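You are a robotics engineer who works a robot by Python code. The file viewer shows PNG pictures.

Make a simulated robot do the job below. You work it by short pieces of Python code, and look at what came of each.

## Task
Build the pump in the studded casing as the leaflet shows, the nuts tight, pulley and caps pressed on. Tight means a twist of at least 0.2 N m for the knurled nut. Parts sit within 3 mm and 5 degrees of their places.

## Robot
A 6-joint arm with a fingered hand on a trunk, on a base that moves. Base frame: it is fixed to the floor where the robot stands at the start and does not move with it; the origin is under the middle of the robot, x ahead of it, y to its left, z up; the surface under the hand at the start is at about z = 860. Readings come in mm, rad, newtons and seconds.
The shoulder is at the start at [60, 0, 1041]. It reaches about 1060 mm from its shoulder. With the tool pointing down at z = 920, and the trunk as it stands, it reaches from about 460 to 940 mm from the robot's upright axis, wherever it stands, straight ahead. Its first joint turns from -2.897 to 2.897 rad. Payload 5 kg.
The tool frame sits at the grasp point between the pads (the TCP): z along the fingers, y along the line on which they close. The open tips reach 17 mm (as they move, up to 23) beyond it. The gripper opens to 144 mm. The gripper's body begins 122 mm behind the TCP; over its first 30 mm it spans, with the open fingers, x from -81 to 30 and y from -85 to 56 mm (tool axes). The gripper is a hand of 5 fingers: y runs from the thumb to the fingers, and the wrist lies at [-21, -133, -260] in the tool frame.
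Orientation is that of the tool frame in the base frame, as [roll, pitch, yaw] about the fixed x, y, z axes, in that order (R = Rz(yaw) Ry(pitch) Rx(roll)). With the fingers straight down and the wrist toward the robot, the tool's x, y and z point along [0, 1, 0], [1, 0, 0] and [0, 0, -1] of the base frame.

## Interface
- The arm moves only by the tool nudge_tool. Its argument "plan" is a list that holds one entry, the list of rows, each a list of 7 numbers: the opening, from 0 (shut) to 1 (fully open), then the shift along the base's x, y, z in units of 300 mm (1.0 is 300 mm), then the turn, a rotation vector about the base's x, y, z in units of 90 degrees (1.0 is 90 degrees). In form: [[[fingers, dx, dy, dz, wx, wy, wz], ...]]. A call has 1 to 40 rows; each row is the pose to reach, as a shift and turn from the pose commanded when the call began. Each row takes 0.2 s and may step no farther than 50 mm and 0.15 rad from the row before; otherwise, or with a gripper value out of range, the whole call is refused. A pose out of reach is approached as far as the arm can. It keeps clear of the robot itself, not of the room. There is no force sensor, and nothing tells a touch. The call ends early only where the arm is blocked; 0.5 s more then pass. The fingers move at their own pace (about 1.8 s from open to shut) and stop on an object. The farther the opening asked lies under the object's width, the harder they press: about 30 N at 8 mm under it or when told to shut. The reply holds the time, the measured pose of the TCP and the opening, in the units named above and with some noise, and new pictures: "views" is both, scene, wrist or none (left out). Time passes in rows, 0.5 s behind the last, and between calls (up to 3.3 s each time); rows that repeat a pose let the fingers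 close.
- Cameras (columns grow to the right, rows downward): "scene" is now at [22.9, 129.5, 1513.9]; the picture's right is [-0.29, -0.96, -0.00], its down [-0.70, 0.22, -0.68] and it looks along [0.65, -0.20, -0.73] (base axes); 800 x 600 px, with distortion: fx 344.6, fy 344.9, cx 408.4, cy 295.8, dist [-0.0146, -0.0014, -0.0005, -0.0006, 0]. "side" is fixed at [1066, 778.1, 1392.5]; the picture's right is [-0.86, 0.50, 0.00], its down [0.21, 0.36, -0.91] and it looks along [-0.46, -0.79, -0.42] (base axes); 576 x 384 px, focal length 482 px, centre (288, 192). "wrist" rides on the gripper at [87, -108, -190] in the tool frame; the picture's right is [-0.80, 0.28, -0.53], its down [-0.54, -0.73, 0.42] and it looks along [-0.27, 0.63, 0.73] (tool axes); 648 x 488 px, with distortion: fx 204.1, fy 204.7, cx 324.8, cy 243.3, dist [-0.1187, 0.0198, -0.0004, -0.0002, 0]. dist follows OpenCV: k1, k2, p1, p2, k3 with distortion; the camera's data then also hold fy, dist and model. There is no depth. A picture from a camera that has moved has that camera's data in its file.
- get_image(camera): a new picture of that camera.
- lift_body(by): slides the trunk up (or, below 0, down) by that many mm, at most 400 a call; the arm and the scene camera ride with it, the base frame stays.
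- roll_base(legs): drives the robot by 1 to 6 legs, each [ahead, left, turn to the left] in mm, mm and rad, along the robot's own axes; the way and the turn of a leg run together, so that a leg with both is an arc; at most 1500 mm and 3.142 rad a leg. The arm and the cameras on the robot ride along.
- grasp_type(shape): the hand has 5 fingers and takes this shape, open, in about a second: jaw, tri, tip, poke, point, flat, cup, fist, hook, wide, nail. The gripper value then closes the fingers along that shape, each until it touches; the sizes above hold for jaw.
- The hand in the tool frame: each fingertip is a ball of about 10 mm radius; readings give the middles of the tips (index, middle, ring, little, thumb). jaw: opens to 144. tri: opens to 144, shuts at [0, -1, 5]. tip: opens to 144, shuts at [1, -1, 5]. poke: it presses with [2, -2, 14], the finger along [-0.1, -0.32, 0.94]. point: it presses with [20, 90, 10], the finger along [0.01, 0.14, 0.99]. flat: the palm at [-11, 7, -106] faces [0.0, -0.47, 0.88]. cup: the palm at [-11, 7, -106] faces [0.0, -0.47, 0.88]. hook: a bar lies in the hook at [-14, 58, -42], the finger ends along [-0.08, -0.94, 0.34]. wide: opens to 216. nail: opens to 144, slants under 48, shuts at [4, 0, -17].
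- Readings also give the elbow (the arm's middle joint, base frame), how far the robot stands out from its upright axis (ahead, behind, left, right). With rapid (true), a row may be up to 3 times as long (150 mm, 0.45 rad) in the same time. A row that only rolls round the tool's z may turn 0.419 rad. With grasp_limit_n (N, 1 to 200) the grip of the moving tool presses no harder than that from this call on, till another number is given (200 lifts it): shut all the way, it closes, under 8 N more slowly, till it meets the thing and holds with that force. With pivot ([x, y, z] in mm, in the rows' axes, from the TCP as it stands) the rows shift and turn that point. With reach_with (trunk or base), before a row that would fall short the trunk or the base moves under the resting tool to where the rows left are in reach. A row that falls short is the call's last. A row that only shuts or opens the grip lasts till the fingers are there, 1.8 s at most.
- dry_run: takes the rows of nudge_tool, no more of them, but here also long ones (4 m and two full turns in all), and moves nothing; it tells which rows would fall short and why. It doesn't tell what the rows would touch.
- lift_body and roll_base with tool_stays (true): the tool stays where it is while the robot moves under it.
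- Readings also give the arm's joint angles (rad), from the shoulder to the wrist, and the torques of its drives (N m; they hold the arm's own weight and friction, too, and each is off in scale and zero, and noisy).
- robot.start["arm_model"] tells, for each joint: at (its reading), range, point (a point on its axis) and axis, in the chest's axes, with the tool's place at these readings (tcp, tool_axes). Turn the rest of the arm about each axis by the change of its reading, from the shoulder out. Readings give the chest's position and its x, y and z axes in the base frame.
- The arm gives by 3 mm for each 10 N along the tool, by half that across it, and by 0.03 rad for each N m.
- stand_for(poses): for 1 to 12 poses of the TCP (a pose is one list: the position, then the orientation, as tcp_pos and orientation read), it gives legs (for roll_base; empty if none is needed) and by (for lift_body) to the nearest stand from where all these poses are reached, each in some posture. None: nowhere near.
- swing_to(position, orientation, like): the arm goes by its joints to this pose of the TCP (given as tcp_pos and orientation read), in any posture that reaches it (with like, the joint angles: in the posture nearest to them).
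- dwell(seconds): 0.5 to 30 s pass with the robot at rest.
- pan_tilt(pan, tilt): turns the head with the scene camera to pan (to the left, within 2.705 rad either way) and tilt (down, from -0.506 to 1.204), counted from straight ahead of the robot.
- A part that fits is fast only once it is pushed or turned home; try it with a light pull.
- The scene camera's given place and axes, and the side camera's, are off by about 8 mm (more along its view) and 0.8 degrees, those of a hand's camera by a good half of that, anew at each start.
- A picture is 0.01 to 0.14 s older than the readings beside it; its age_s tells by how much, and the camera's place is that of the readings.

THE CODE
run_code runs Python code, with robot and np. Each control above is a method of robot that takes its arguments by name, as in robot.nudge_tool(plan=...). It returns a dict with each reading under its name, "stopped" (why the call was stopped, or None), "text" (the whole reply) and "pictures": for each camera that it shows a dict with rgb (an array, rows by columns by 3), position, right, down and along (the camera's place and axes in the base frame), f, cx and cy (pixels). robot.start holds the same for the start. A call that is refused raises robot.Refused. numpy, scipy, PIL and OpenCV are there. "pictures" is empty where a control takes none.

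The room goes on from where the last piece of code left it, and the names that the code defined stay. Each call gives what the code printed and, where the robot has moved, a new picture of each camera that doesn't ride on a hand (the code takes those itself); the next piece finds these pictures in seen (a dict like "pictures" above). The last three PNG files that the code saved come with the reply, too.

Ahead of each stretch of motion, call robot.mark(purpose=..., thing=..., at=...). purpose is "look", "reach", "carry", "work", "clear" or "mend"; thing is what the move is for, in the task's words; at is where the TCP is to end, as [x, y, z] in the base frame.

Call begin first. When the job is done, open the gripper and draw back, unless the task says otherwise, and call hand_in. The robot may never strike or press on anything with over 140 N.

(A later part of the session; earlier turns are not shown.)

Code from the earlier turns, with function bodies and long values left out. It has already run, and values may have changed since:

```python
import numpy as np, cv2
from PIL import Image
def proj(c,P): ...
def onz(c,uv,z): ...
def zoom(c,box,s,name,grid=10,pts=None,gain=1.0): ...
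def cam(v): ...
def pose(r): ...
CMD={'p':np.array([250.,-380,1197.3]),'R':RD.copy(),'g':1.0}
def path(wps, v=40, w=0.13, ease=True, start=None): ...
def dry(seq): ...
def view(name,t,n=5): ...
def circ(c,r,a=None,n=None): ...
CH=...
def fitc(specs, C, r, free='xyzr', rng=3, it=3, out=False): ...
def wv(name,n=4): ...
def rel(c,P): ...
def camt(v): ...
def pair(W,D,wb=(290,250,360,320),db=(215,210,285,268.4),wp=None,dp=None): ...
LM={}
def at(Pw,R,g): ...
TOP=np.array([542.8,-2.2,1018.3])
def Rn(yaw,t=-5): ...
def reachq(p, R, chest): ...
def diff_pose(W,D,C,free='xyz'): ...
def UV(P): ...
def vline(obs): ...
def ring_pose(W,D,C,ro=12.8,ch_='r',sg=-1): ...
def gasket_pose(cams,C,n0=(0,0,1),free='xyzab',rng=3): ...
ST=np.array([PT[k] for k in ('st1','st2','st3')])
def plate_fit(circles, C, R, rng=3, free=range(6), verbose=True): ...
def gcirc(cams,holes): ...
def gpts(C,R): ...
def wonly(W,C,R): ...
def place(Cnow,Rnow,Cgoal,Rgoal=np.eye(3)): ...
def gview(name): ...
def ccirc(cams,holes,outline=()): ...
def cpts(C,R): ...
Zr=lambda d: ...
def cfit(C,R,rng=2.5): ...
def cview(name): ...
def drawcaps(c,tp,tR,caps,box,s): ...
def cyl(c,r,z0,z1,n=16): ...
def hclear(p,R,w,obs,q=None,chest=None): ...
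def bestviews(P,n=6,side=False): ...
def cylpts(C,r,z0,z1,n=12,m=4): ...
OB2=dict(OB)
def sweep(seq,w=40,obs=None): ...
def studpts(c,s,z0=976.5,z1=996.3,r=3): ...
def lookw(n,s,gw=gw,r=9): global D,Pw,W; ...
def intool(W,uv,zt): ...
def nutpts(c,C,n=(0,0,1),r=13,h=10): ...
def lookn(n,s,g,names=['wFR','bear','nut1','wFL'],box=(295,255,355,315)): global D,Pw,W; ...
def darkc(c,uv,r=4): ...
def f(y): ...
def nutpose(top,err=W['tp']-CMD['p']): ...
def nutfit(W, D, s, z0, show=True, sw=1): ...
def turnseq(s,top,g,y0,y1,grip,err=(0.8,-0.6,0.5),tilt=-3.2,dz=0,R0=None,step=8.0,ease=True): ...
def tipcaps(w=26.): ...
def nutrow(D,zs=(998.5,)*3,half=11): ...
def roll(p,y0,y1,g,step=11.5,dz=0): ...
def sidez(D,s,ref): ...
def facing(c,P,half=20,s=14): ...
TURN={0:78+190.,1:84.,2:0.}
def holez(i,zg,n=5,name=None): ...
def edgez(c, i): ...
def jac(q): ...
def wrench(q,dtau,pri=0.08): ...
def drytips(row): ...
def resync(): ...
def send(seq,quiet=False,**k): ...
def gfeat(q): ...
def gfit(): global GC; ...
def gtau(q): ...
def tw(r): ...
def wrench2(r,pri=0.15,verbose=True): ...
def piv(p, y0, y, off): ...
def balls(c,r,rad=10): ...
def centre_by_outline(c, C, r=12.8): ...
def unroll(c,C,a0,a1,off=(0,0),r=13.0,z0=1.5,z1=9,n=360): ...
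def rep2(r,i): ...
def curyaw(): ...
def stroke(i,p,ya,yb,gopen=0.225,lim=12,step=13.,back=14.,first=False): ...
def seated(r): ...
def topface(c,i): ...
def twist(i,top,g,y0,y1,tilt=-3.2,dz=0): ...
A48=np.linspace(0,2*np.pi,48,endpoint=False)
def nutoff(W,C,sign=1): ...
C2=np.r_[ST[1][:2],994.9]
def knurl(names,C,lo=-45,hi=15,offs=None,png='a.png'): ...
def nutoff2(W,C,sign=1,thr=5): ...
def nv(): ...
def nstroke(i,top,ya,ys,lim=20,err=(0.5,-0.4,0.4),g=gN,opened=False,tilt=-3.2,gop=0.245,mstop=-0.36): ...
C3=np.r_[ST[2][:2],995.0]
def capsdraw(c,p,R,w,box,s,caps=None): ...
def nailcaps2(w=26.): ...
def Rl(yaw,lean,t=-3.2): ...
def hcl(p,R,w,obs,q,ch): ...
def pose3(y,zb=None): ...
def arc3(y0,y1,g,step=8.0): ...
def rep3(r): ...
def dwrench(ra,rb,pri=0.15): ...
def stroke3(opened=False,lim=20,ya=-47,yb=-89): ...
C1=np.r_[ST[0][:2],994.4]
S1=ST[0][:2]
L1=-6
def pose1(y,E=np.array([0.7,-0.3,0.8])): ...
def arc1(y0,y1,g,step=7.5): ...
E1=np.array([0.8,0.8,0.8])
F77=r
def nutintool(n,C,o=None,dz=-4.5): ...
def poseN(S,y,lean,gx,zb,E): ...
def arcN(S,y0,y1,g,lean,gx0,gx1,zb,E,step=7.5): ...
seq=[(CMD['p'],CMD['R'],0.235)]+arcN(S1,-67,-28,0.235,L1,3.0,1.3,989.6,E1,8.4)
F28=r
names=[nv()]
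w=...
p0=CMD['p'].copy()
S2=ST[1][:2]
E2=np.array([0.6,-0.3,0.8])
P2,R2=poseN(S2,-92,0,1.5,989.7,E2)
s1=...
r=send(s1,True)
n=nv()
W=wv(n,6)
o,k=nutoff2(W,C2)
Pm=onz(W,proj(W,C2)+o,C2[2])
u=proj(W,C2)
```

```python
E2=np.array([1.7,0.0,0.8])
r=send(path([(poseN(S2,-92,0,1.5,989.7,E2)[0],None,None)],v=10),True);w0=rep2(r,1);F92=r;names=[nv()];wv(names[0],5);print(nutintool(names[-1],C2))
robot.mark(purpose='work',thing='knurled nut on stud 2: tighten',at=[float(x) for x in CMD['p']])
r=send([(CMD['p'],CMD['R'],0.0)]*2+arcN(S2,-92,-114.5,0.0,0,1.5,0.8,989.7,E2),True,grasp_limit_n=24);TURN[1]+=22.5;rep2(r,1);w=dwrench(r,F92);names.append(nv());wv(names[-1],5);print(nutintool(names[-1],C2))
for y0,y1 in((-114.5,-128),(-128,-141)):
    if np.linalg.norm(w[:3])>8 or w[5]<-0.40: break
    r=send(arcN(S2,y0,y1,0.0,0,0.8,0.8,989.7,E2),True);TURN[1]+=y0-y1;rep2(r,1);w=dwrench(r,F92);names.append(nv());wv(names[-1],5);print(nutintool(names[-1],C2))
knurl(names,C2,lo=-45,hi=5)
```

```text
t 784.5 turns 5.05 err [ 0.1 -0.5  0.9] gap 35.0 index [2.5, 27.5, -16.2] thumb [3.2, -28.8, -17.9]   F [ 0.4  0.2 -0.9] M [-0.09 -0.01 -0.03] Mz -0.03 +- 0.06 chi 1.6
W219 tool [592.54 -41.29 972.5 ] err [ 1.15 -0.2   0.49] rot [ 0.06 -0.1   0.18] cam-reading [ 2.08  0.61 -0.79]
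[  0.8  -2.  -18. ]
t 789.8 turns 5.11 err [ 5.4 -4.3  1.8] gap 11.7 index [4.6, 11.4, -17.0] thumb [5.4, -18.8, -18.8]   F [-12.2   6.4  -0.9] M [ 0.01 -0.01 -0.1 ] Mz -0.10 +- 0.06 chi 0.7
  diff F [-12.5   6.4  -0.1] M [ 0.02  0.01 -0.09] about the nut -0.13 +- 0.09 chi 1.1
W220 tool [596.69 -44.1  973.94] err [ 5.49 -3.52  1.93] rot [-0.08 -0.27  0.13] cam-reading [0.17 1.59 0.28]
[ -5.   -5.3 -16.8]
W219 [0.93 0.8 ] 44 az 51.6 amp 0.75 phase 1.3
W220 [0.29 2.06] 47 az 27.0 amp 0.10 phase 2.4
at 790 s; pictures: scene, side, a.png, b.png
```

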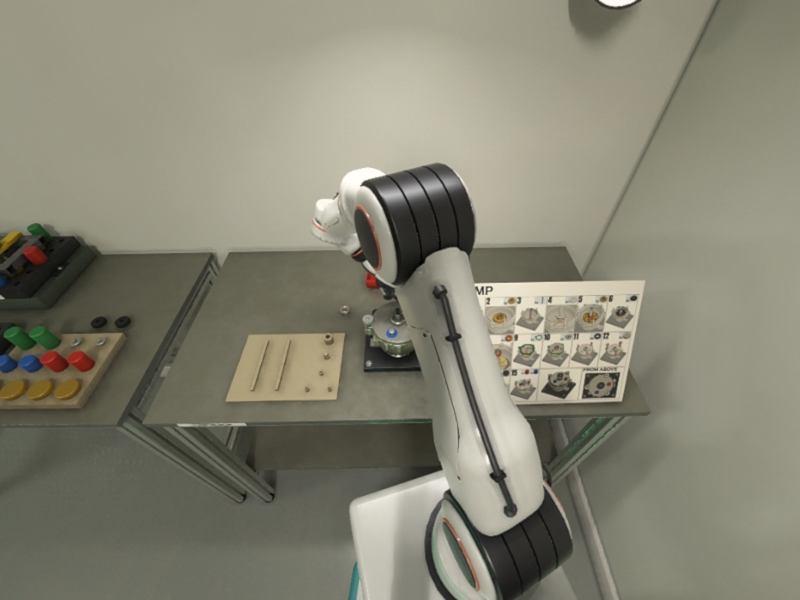

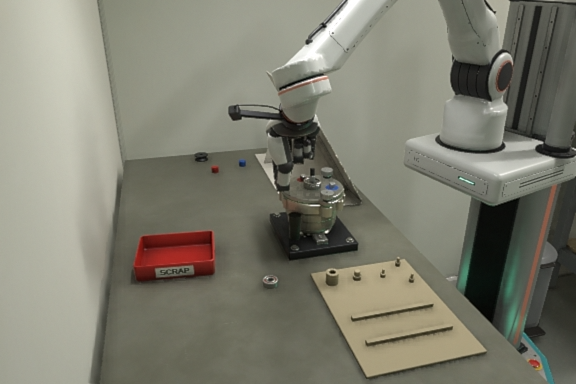

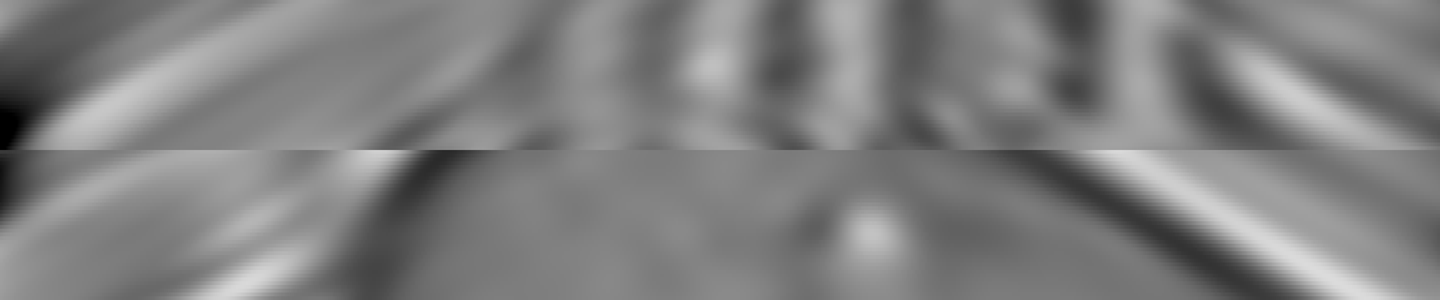

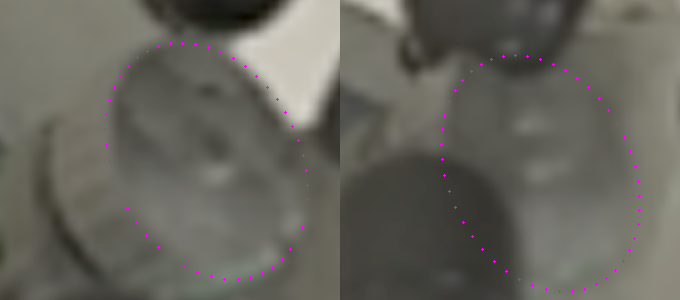

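```python
robot.mark(purpose='mend',thing='knurled nut on stud 2: regrip and tighten',at=[float(x) for x in CMD['p']])
names,stop=nstroke(1,994.8,-92,[-114.5,-128,-141],lim=21,err=(0.7,-0.4,0.4),mstop=-0.38)
for n in names: print(nutintool(n,C2))
knurl(names,C2,lo=-45,hi=5)
```

```text
t 793.6 turns 5.11 err [ 0.2 -1.   0.5] gap 18.3 index [4.1, 18.2, -16.8] thumb [3.4, -22.1, -17.8]   F [-0.4  0.7  0.6] M [0.04 0.   0.1 ] Mz 0.10 +- 0.06 chi 0.7
W221 tool [591.72 -42.45 973.35] err [ 0.34 -1.52  0.62] rot [ 0.05 -0.2   0.1 ] cam-reading [ 0.24 -1.1   0.3 ]
t 794.9 turns 5.11 err [-0.  -1.4  2.3] gap 17.5 index [5.4, 17.4, -15.0] thumb [-0.8, -22.3, -17.8]   F [-3.3  4.2  1.8] M [-0.03  0.   -0.34] Mz -0.34 +- 0.06 chi 1.4
[-2.1, -26.81, 0.06, -11.89, -0.42, 1.96, 0.02] 1.908 yaw lag [-0.03 -0.11  0.26]
W222 tool [591.61 -41.25 975.07] err [ 1.07 -1.52  2.34] rot [-0.09 -0.07  0.3 ] cam-reading [ 2.22 -0.3   0.13]
t 796.0 turns 5.17 err [-1.2 -1.   1.7] gap 18.2 index [5.4, 17.4, -15.0] thumb [1.4, -23.1, -17.9]   F [ 3.6  0.3 -0.6] M [ 0.   -0.02 -0.17] Mz -0.17 +- 0.06 chi 1.0
[-0.6, -28.7, 0.08, -13.52, -1.66, 0.18, 0.25] 1.95 yaw lag [0.05 0.04 0.64]
W223 tool [588.71 -39.74 973.61] err [-1.57 -0.86  0.89] rot [-0.01  0.09  0.68] cam-reading [-0.78  0.32 -1.58]
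t 797.0 turns 5.21 err [-2.5  3.   1.1] gap 17.8 index [5.4, 17.4, -15.0] thumb [0.3, -22.4, -17.8]   F [ 6.2 -6.3 -1.5] M [ 0.03 -0.03 -0.15] Mz -0.15 +- 0.06 chi 1.0
[3.1, -29.34, 0.06, -14.31, -3.15, -0.79, 0.52] 2.018 yaw lag [-0.21 -0.19  0.35]
W224 tool [588.79 -35.81 973.56] err [-1.43  2.22  0.83] rot [-0.22 -0.2   0.37] cam-reading [ 2.18 -1.61 -0.48]
[  1.8  -2.8 -17.2]
[  0.1  -0.6 -15.4]
[  3.2  -1.3 -16.9]
[  5.6  -0.8 -16.9]
W221 [0.83 0.33] 39 az 51.6 amp 1.24 phase -3.8
W222 [ 1.66 -0.95] 32 az 29.0 amp 0.63 phase -3.7
W223 [ 1.09 -1.38] 47 az 16.3 amp 0.86 phase 2.5
W224 [ 0.49 -0.61] 59 az 4.3 amp 0.37 phase 2.7
at 797 s; pictures: scene, side, a.png, b.png
```

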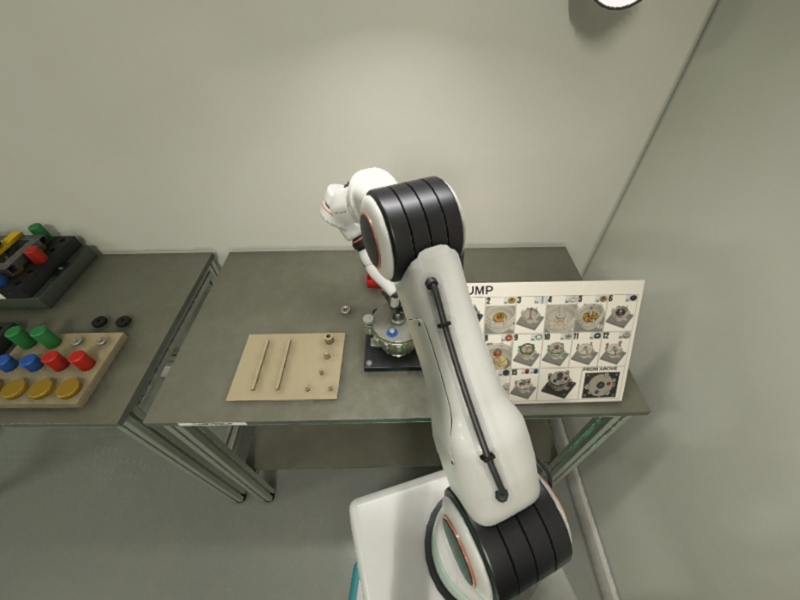

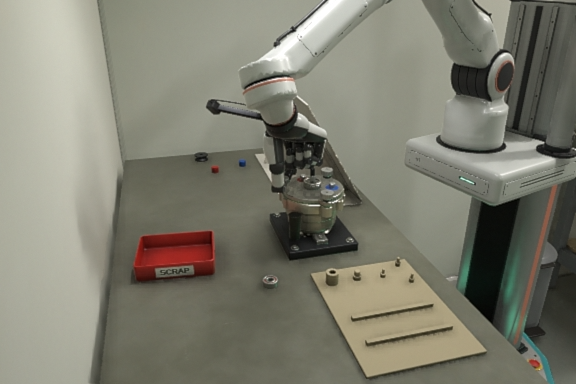

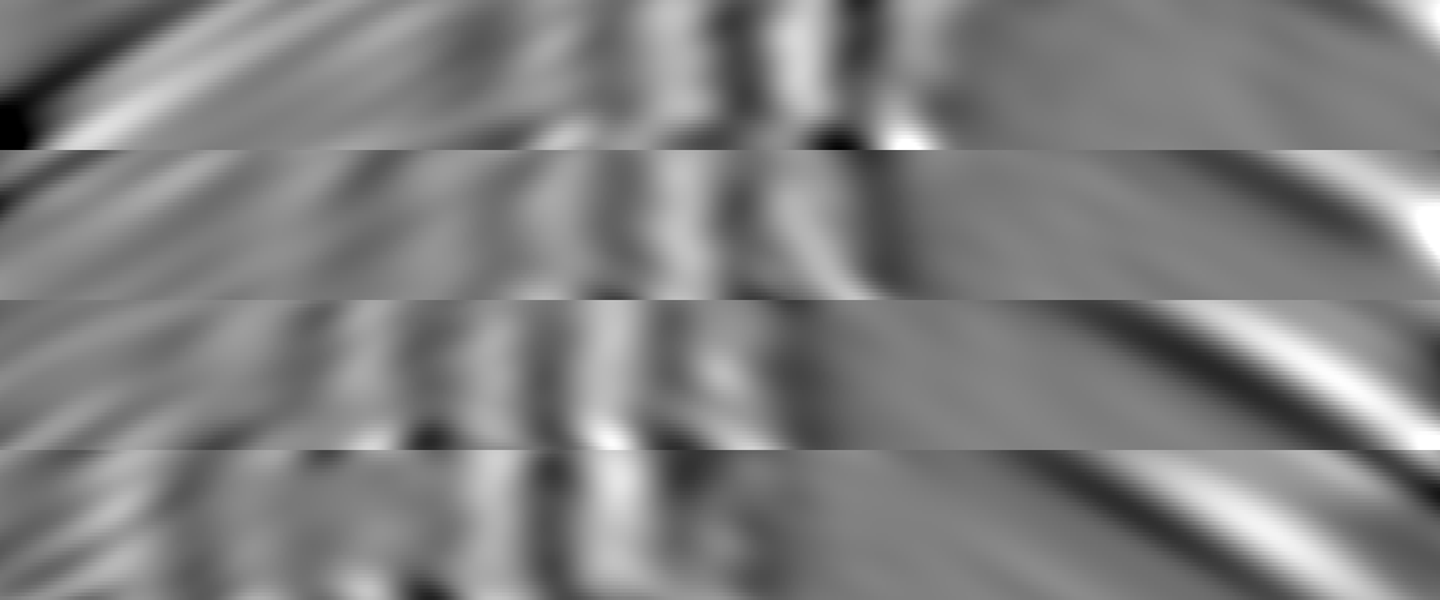

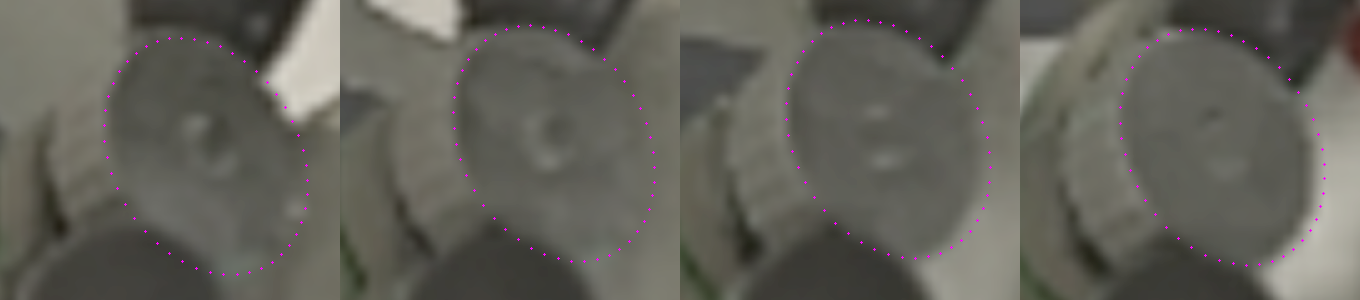

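```python
p0=CMD['p'].copy();BE=np.array([711.1,115.5,871.0]);gP=np.array([3.3,-1.4,-15.7])
RB=Rn(-65,-3.2);PB0=at(BE,RB,gP)-np.array([0.7,-0.5,0.3]);print(PB0)
OB2['post']=cylpts(np.array([617,47,0.]),12,870,945);OB2['peg']=cylpts(np.array([612,175,0.]),14,862,885)
s1=path([(p0+[2,-1,18],None,0.24),(p0+[22,6,36],Rn(-132,-3.2),0.245),((672,50,985),Rn(-98,-3.2),0.26),(PB0+[-3,-5,62],Rn(-69,-3.2),0.27),(PB0+[0,0,23],RB,0.27)],start=(p0,CMD['R'],0.24))
sweep(s1,38,OB2);dry(s1)
robot.mark(purpose='clear',thing='knurled nut on stud 2',at=[float(x) for x in p0+[2,-1,18]])
r=send([(p0,CMD['R'],0.24)],True);rep2(r,1)
robot.mark(purpose='reach',thing='bearing',at=[float(x) for x in PB0])
r=send(s1,True);print(pose(r)[0]-CMD['p'],r['finger_gap'],r['fingertips'][0],r['fingertips'][4])
n=nv();W=wv(n,6);D=view('D'+n[1:],'side',5)
u=proj(W,BE);zoom(W,(u[0]-40,u[1]-40,u[0]+40,u[1]+40),10,'a.png',gain=1.3,pts=np.vstack([proj(W,circ(BE,13.5,A48)),proj(W,circ(BE,6.2,A48))]));Image.fromarray(W['rgb']).resize((1296,976)).save('b.png')
print(LM['bear'])
```

```text
[708.37 112.54 855.1 ]
14 rows {'leaf': (67, 0), 'shaft': (16, 0), 'boss': (36, 0), 'ports': (24, 0), 'cover': (16, 0), 'st1': (58, 8), 'st2': (4, 0), 'st3': (52, 0), 'tray': (53, 13), 'plate': (58, 13), 'casing': (17, 0), 'post': (22, 13), 'peg': (49, 13)} q [-0.39  0.83  0.    1.5  -1.19  1.17  1.77] step 0.12
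every row is in reach
fingertips at the last pose, as now bent (base frame): [[721.0, 99.0, 896.0], [695.0, 114.0, 962.0], [672.0, 107.0, 971.0], [656.0, 102.0, 978.0], [700.0, 133.0, 896.0]]
t 798.5 turns 5.25 err [-1.1  0.7  1.2] gap 36.2 index [2.2, 27.8, -15.8] thumb [2.5, -29.3, -18.8]   F [ 0.1 -0.1 -0.2] M [-0.02  0.02 -0.01] Mz -0.01 +- 0.06 chi 0.5
[-1.77  0.66  1.  ] 38.3 [3.4, 30.1, -16.1] [3.4, -30.7, -18.4]
W225 tool [707.11 112.42 878.6 ] err [-1.26 -0.13  0.5 ] rot [0.14 0.27 0.25] cam-reading [ 1.02 -1.56 -0.99]
(array([711.12, 115.49, 870.9 ,   6.67]), 1, 'g')
at 802 s; pictures: scene, side, a.png, b.png
```

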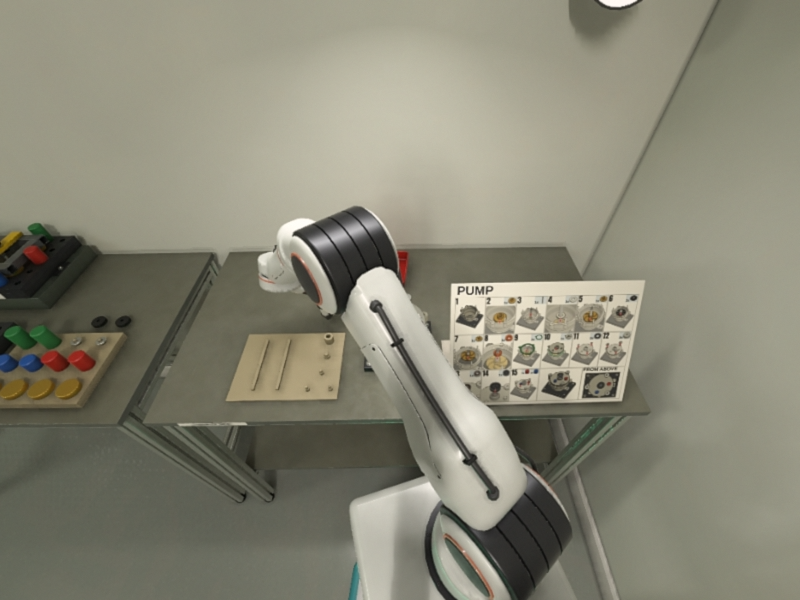

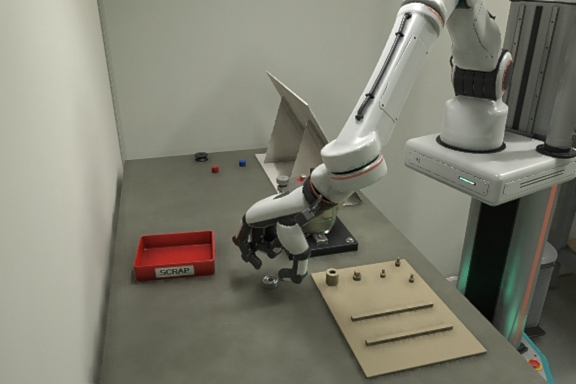

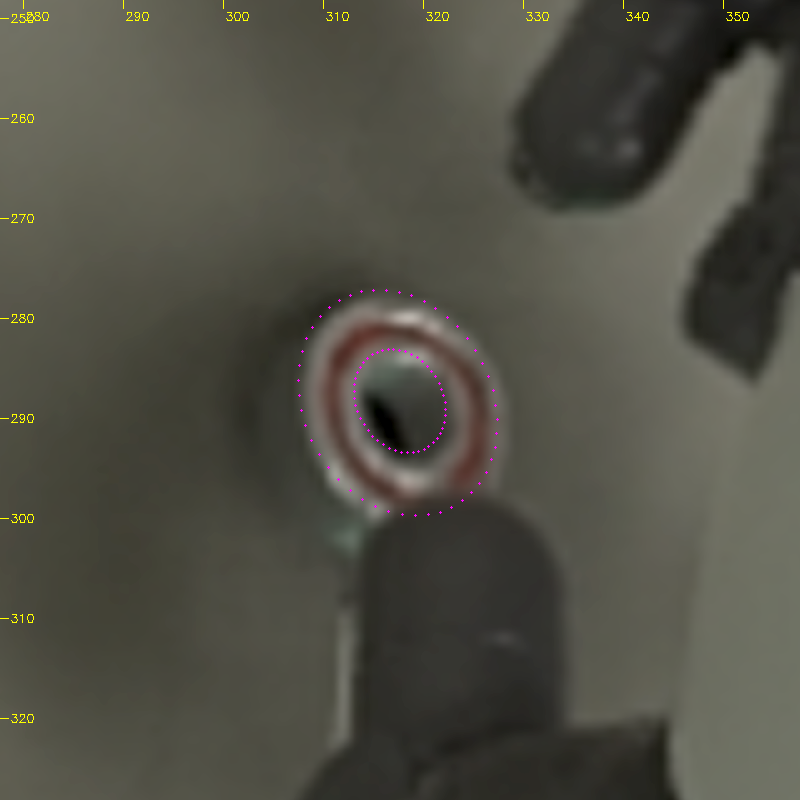

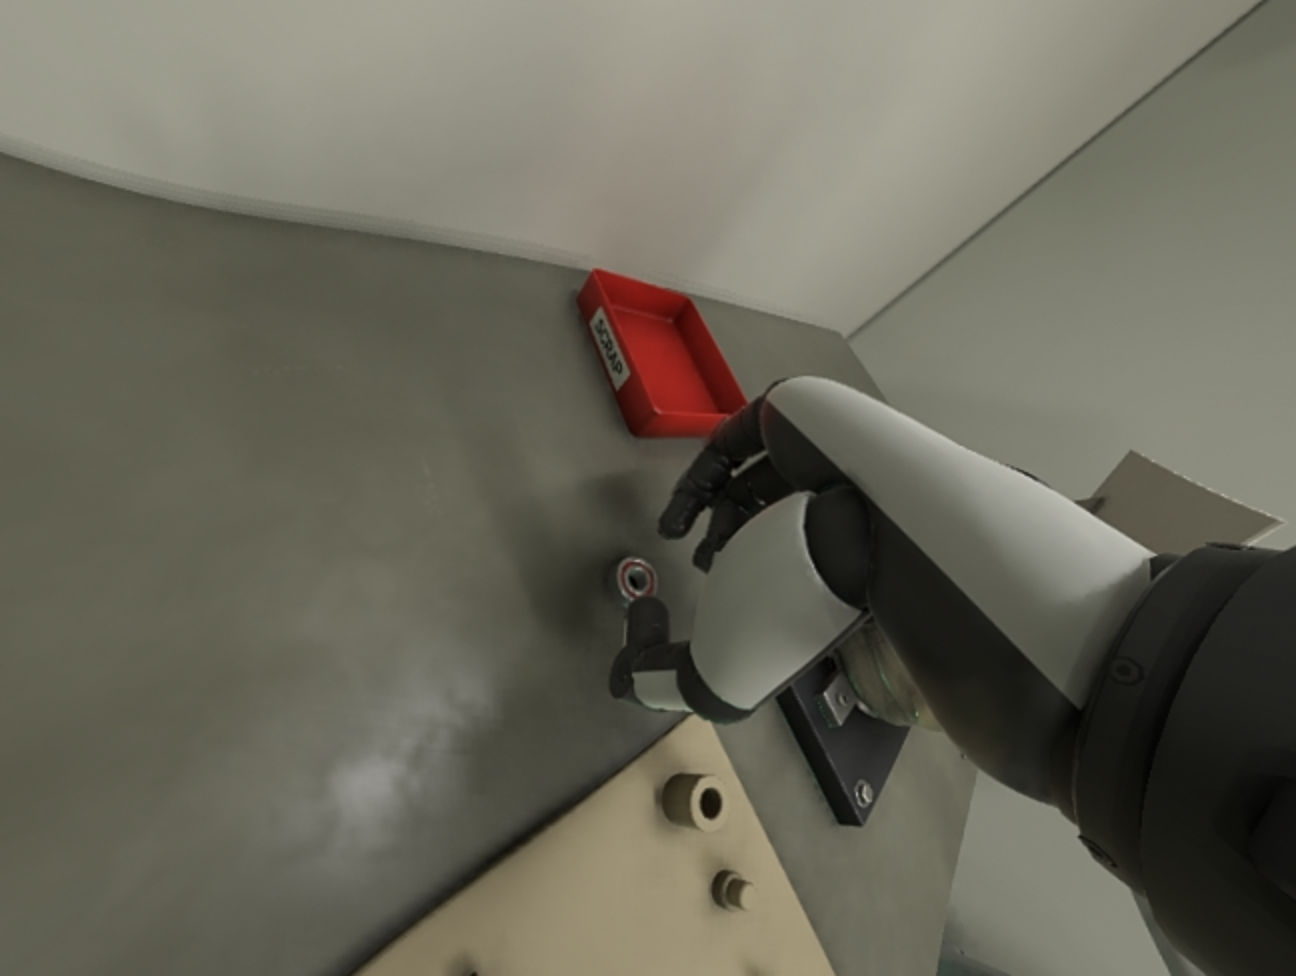

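```python
print(CH.keys())
x=fitc([(W,1,'g',(0,360))],BE,6.6,free='xy')
Pm=W['tp']+W['tR']@gP;d=np.r_[x[:2]-Pm[:2],0];print('shift',d)
Pg=CMD['p']+d*0.8;Pg[2]=855.0
r=send(path([(Pg+[0,0,7],None,None),(Pg,None,None)],v=10),True);print(pose(r)[0],r['finger_gap']);wrench2(r)
n=nv();W1=wv(n,4);x1=fitc([(W1,1,'g',(0,360))],BE,6.6,free='xy');print('bearing in tool',rel(W1,x1[:3]))
zoom(W1,(295,250,365,320),10,'a.png',gain=1.3,pts=np.vstack([proj(W1,circ(x1[:3],13.5,A48)),proj(W1,circ(x1[:3],6.6,A48))]))
```

```text
dict_keys(['g', 'y', 'gr', 'r', 'b'])
circle [709.4 115.7 871.    6.6] n [88] res 0.29
shift [ 0.2  -0.15  0.  ]
[710.  113.1 855.5] 38.3
   F [ 0.1  0.1 -0.7] M [ 0.01 -0.01 -0.01] Mz -0.01 +- 0.06 chi 2.2
W226 tool [709.87 113.18 855.08] err [1.34 0.75 0.08] rot [0.13 0.19 0.22] cam-reading [-0.26  0.15 -0.83]
circle [711.41 115.76 871.     6.6 ] n [84] res 0.29
bearing in tool [  2.46  -0.85 -15.99]
at 803 s; pictures: scene, side, a.png
```

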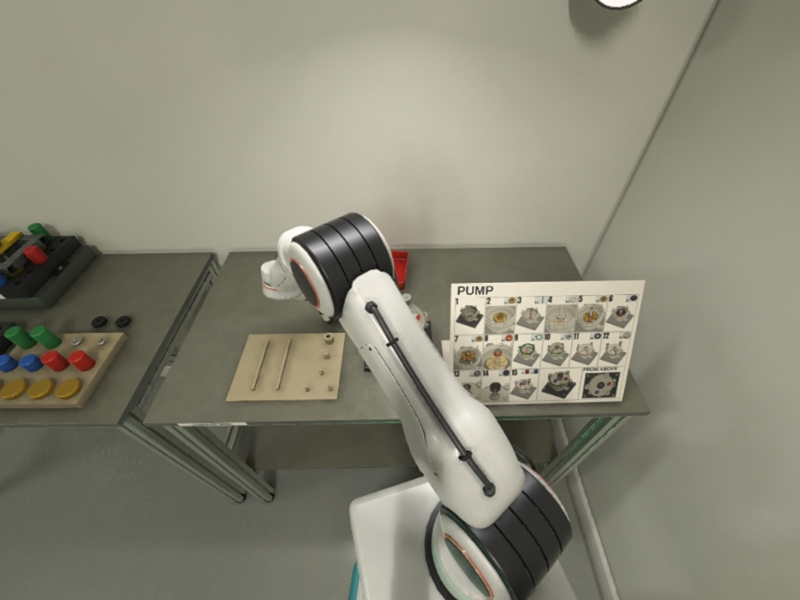

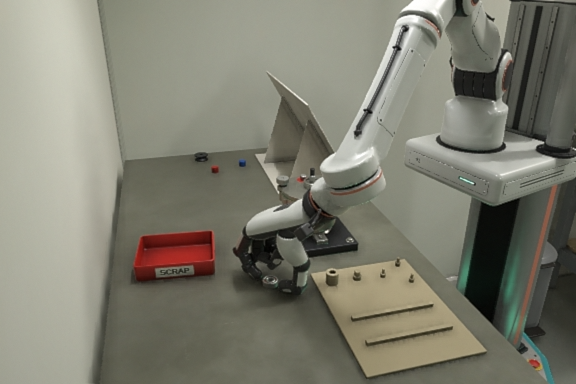

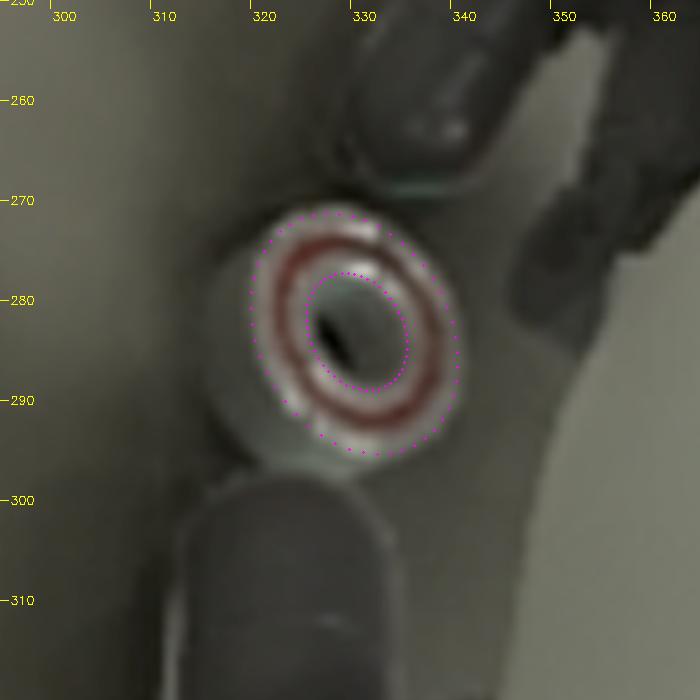

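```python
p0=CMD['p'].copy();R0=CMD['R']
robot.mark(purpose='carry',thing='bearing',at=[540.0,-5.0,985.0])
r=send([(p0,R0,0.0)]*3+[(p0+[0,0,z],R0,0.0) for z in (3,8,16,25)],True,grasp_limit_n=12);print(pose(r)[0],r['finger_gap'],r['fingertips'][0],r['fingertips'][4])
n=nv();W=wv(n,6);D=view('D'+n[1:],'side',5)
Pb=W['tp']+W['tR']@np.array([3,-1.4,-16]);x=fitc([(W,1,'g',(0,360))],Pb,6.6,free='xy');print('in tool',rel(W,x[:3]))
u=proj(D,x[:3])
Image.fromarray(pair(W,D,(300,255,360,315),(u[0]-20,u[1]-17,u[0]+20,u[1]+17),wp=np.vstack([proj(W,circ(x[:3],14,A48)),proj(W,circ(x[:3],6.6,A48))]),dp=proj(D,circ(x[:3],14,A48[::2])))).save('a.png')
```

```text
[708.8 113.3 881.5] 22.9 [4.0, 20.2, -17.3] [2.1, -23.7, -18.7]
W227 tool [709.17 113.67 881.21] err [0.65 1.25 1.21] rot [0.17 0.21 0.15] cam-reading [ 0.75  0.74 -0.58]
circle [710.38 116.93 897.11   6.6 ] n [78] res 0.11
in tool [  2.45  -1.62 -16.01]
at 806 s; pictures: scene, side, a.png
```

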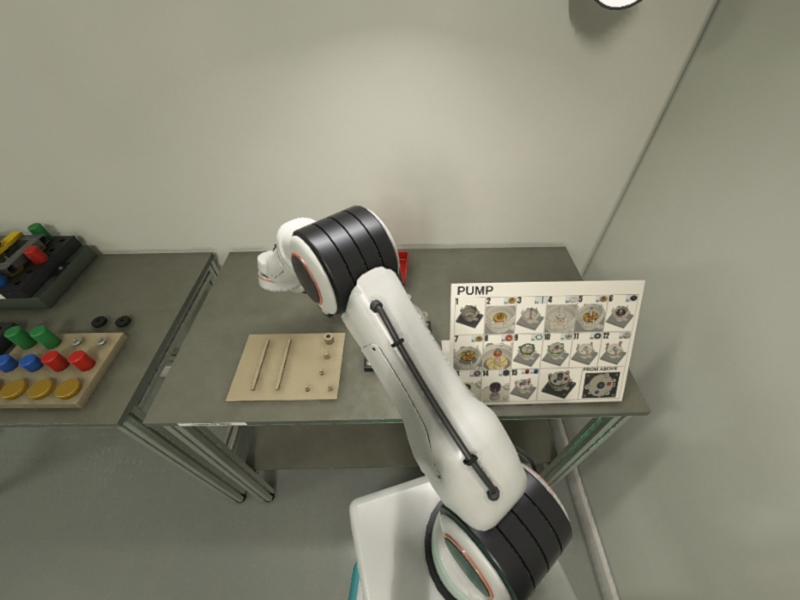

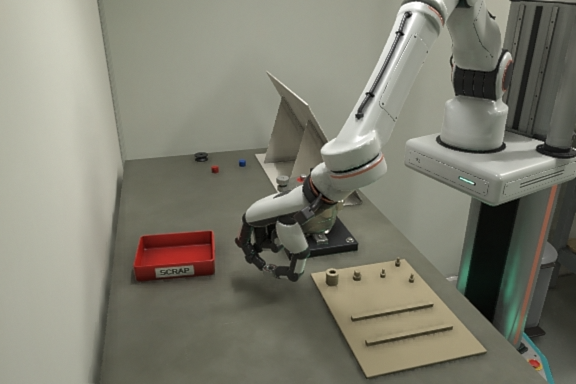

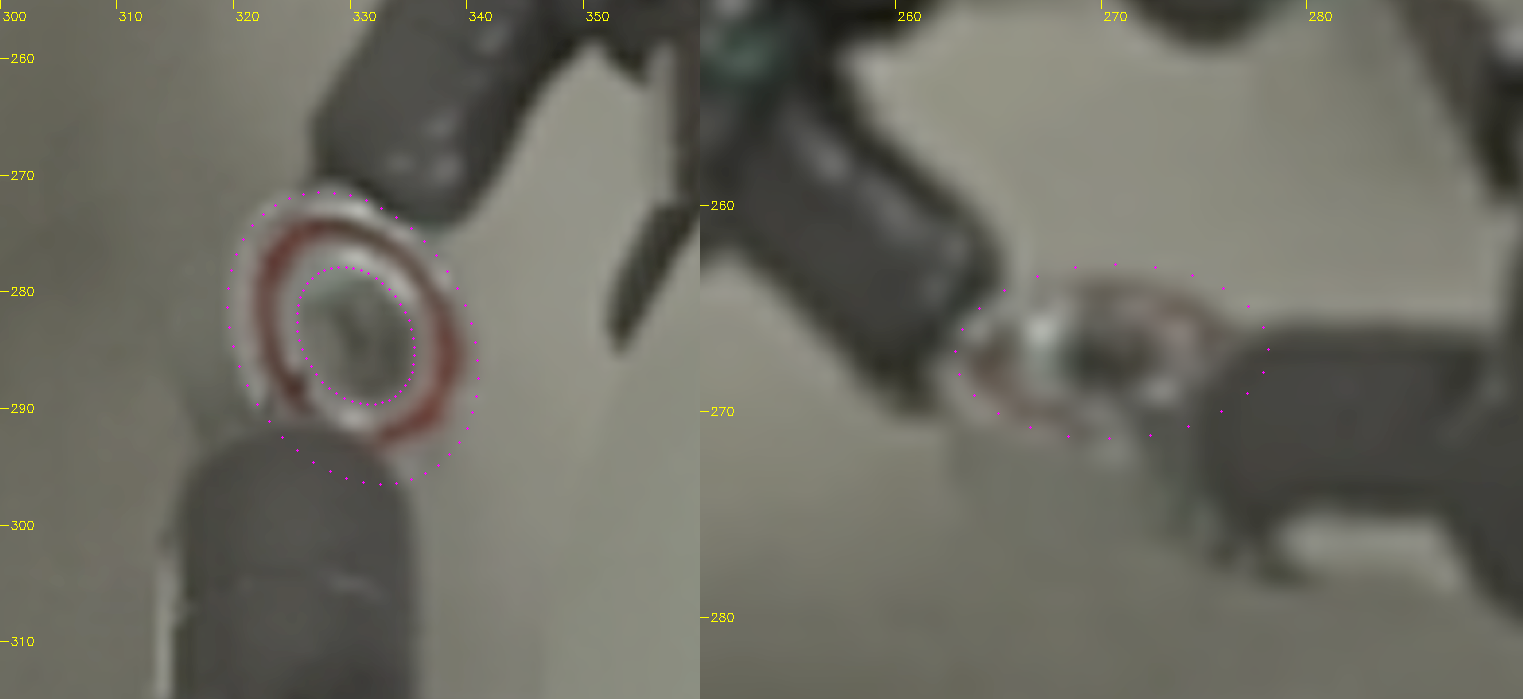

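```python
gBe=np.array([2.5,-1.6,-16.0]);p0=CMD['p'].copy()
PH=at(np.r_[TOP[:2],1018+10.7+6],RB,gBe)-np.array([0.3,0.0,0.5]);print(PH)
s1=path([(p0+[-6,-4,50],None,None),((660,72,1005),None,None),((580,22,1034),None,None),(PH+[3,2,5],None,None),(PH,None,None)],v=36)
sweep(s1,24,OB2)
r=send(s1,True);print(pose(r)[0]-CMD['p'],r['finger_gap'],r['fingertips'][0],r['fingertips'][4])
n=nv();W=wv(n,8);D=view('D'+n[1:],'side',8)
Pb=W['tp']+W['tR']@gBe;x=fitc([(W,1,'g',(0,360))],Pb,6.6,free='xy');print('in tool',rel(W,x[:3]),'world',x[:3])
u=proj(D,TOP)
def shaftpts(c,T=TOP): return np.vstack([proj(c,circ(T,4.7,A48[::2])),proj(c,circ(T-[0,0,13],6,A48[::2])),proj(c,circ(np.r_[T[:2],990],14.5,A48)),proj(c,circ(np.r_[T[:2],990],18,A48))])
Image.fromarray(pair(W,D,(285,260,355,330),(u[0]-22,u[1]-20,u[0]+22,u[1]+24),wp=np.vstack([proj(W,circ(x[:3],14,A48)),proj(W,circ(x[:3],6.6,A48)),shaftpts(W)]),dp=np.vstack([proj(D,circ(x[:3],14,A48[::2])),shaftpts(D)]))).save('a.png');Image.fromarray(W['rgb']).resize((1296,976)).save('b.png')
```

```text
[ 541.29   -5.51 1018.31]
11 rows {'leaf': (32, 10), 'shaft': (10, 10), 'boss': (34, 10), 'ports': (40, 10), 'cover': (48, 10), 'st1': (38, 10), 'st2': (39, 10), 'st3': (54, 10), 'tray': (64, 0), 'plate': (69, 0), 'casing': (50, 10), 'post': (24, 0), 'peg': (57, 0)} q [-0.29  0.13  0.    2.18 -1.2   1.11  1.72] step 0.1
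[-0.79  0.51  0.29] 22.3 [4.5, 21.1, -16.0] [2.9, -23.3, -18.9]
W228 tool [ 540.42   -4.73 1018.67] err [-0.87  0.79  0.35] rot [0.18 0.21 0.24] cam-reading [-0.16  0.55  0.14]
circle [ 542.12   -2.06 1034.56    6.6 ] n [85] res 0.19
in tool [  2.64  -0.87 -15.96] world [ 542.12   -2.06 1034.56]
at 809 s; pictures: scene, side, a.png, b.png
```

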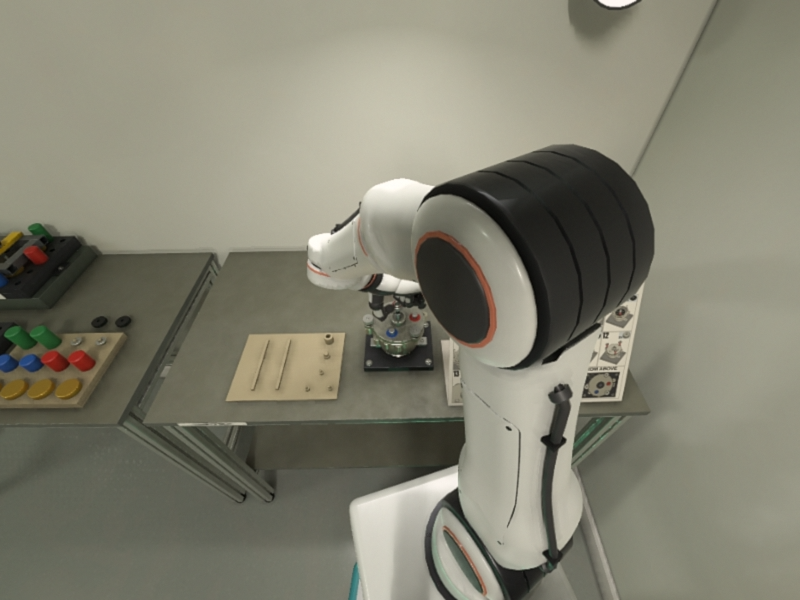

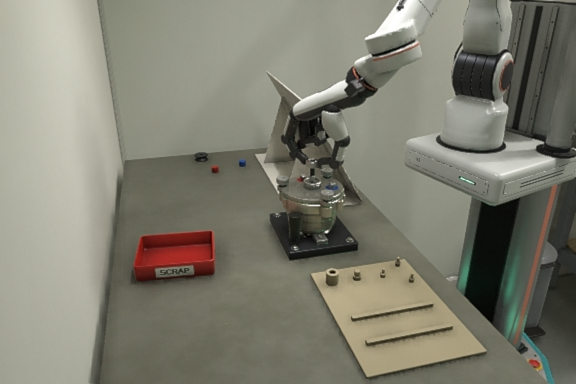

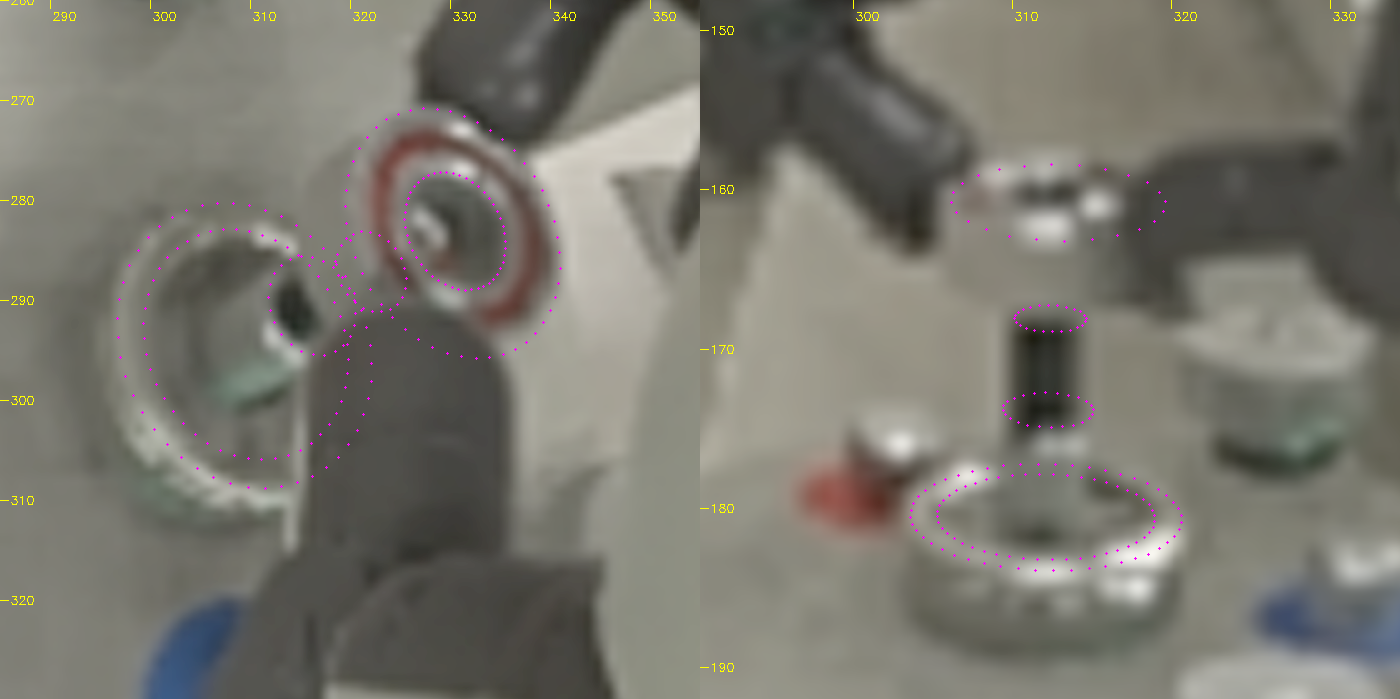

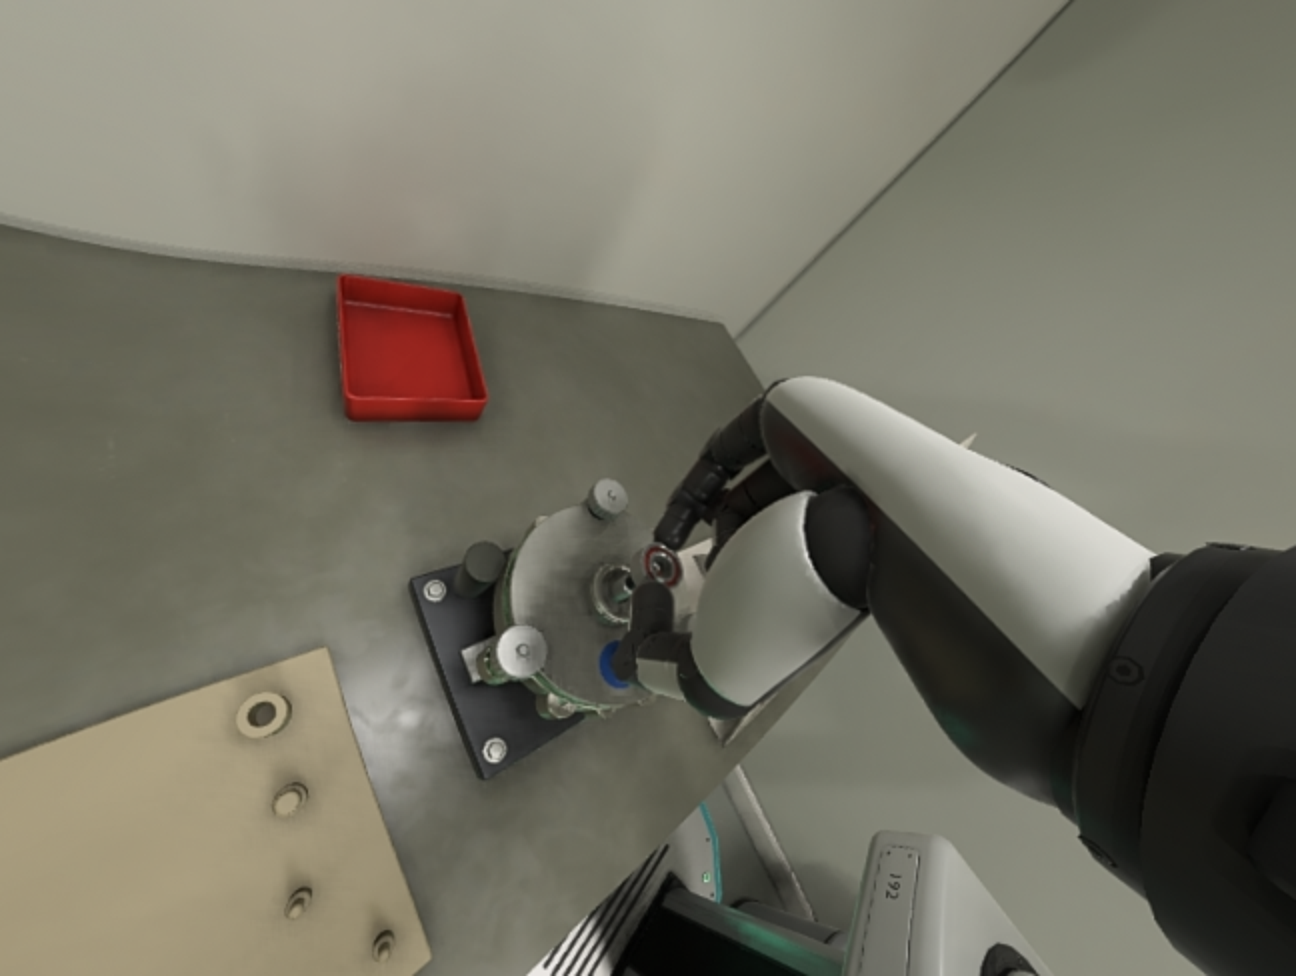

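```python
xb=fitc([(W,1,'g',(-20,170))],np.r_[TOP[:2],990],14.5,free='xy',rng=2)
Ts=np.r_[TOP[:2],1005.];Pm=onz(W,proj(W,Ts)+[0,0.6],1005);print('shoulder seen',Pm,'boss',xb[:2],'bearing',x[:2])
d=np.r_[Pm[:2]-x[:2],0];print(d)
Pg=CMD['p']+d*0.8+[0,0,-16]
r=send(path([(CMD['p']+d*0.8+[0,0,-4],None,None),(Pg,None,None)],v=6),True);print(pose(r)[0]-CMD['p'],r['finger_gap']);wrench2(r)
def lookB(g=gBe):
    global W,D,x
    n=nv();W=wv(n,8);D=view('D'+n[1:],'side',8)
    Pb=W['tp']+W['tR']@g;x=fitc([(W,1,'g',(0,360))],Pb,6.6,free='xy');print('in tool',rel(W,x[:3]),'world',x[:3])
    u=proj(D,TOP)
    Image.fromarray(pair(W,D,(295,260,355,320),(u[0]-22,u[1]-14,u[0]+22,u[1]+26),wp=np.vstack([proj(W,circ(x[:3],14,A48)),proj(W,circ(x[:3],6.6,A48)),shaftpts(W)]),dp=np.vstack([proj(D,circ(x[:3],14,A48[::2])),shaftpts(D)]))).save('a.png')
    Image.fromarray(pair(W,D,(295,260,355,320),(u[0]-22,u[1]-14,u[0]+22,u[1]+26))).save('b.png')
lookB()
```

```text
circle [540.86   0.16 990.    14.5 ] n [46] res 0.3
shoulder seen [ 542.28   -1.67 1005.  ] boss [540.86   0.16] bearing [542.12  -2.06]
[0.17 0.39 0.  ]
[ 0.78 -0.2  -0.31] 18.8
   F [ 0.5  0.3 -0.3] M [-0.06 -0.03  0.02] Mz 0.02 +- 0.06 chi 1.0
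W229 tool [ 542.78   -5.68 1002.39] err [ 1.36 -0.47  0.08] rot [0.11 0.26 0.23] cam-reading [ 1.16 -0.56  0.79]
circle [ 544.14   -0.94 1018.28    6.6 ] n [90] res 0.11
in tool [  3.2   -2.87 -16.07] world [ 544.14   -0.94 1018.28]
at 811 s; pictures: scene, side, a.png, b.png
```

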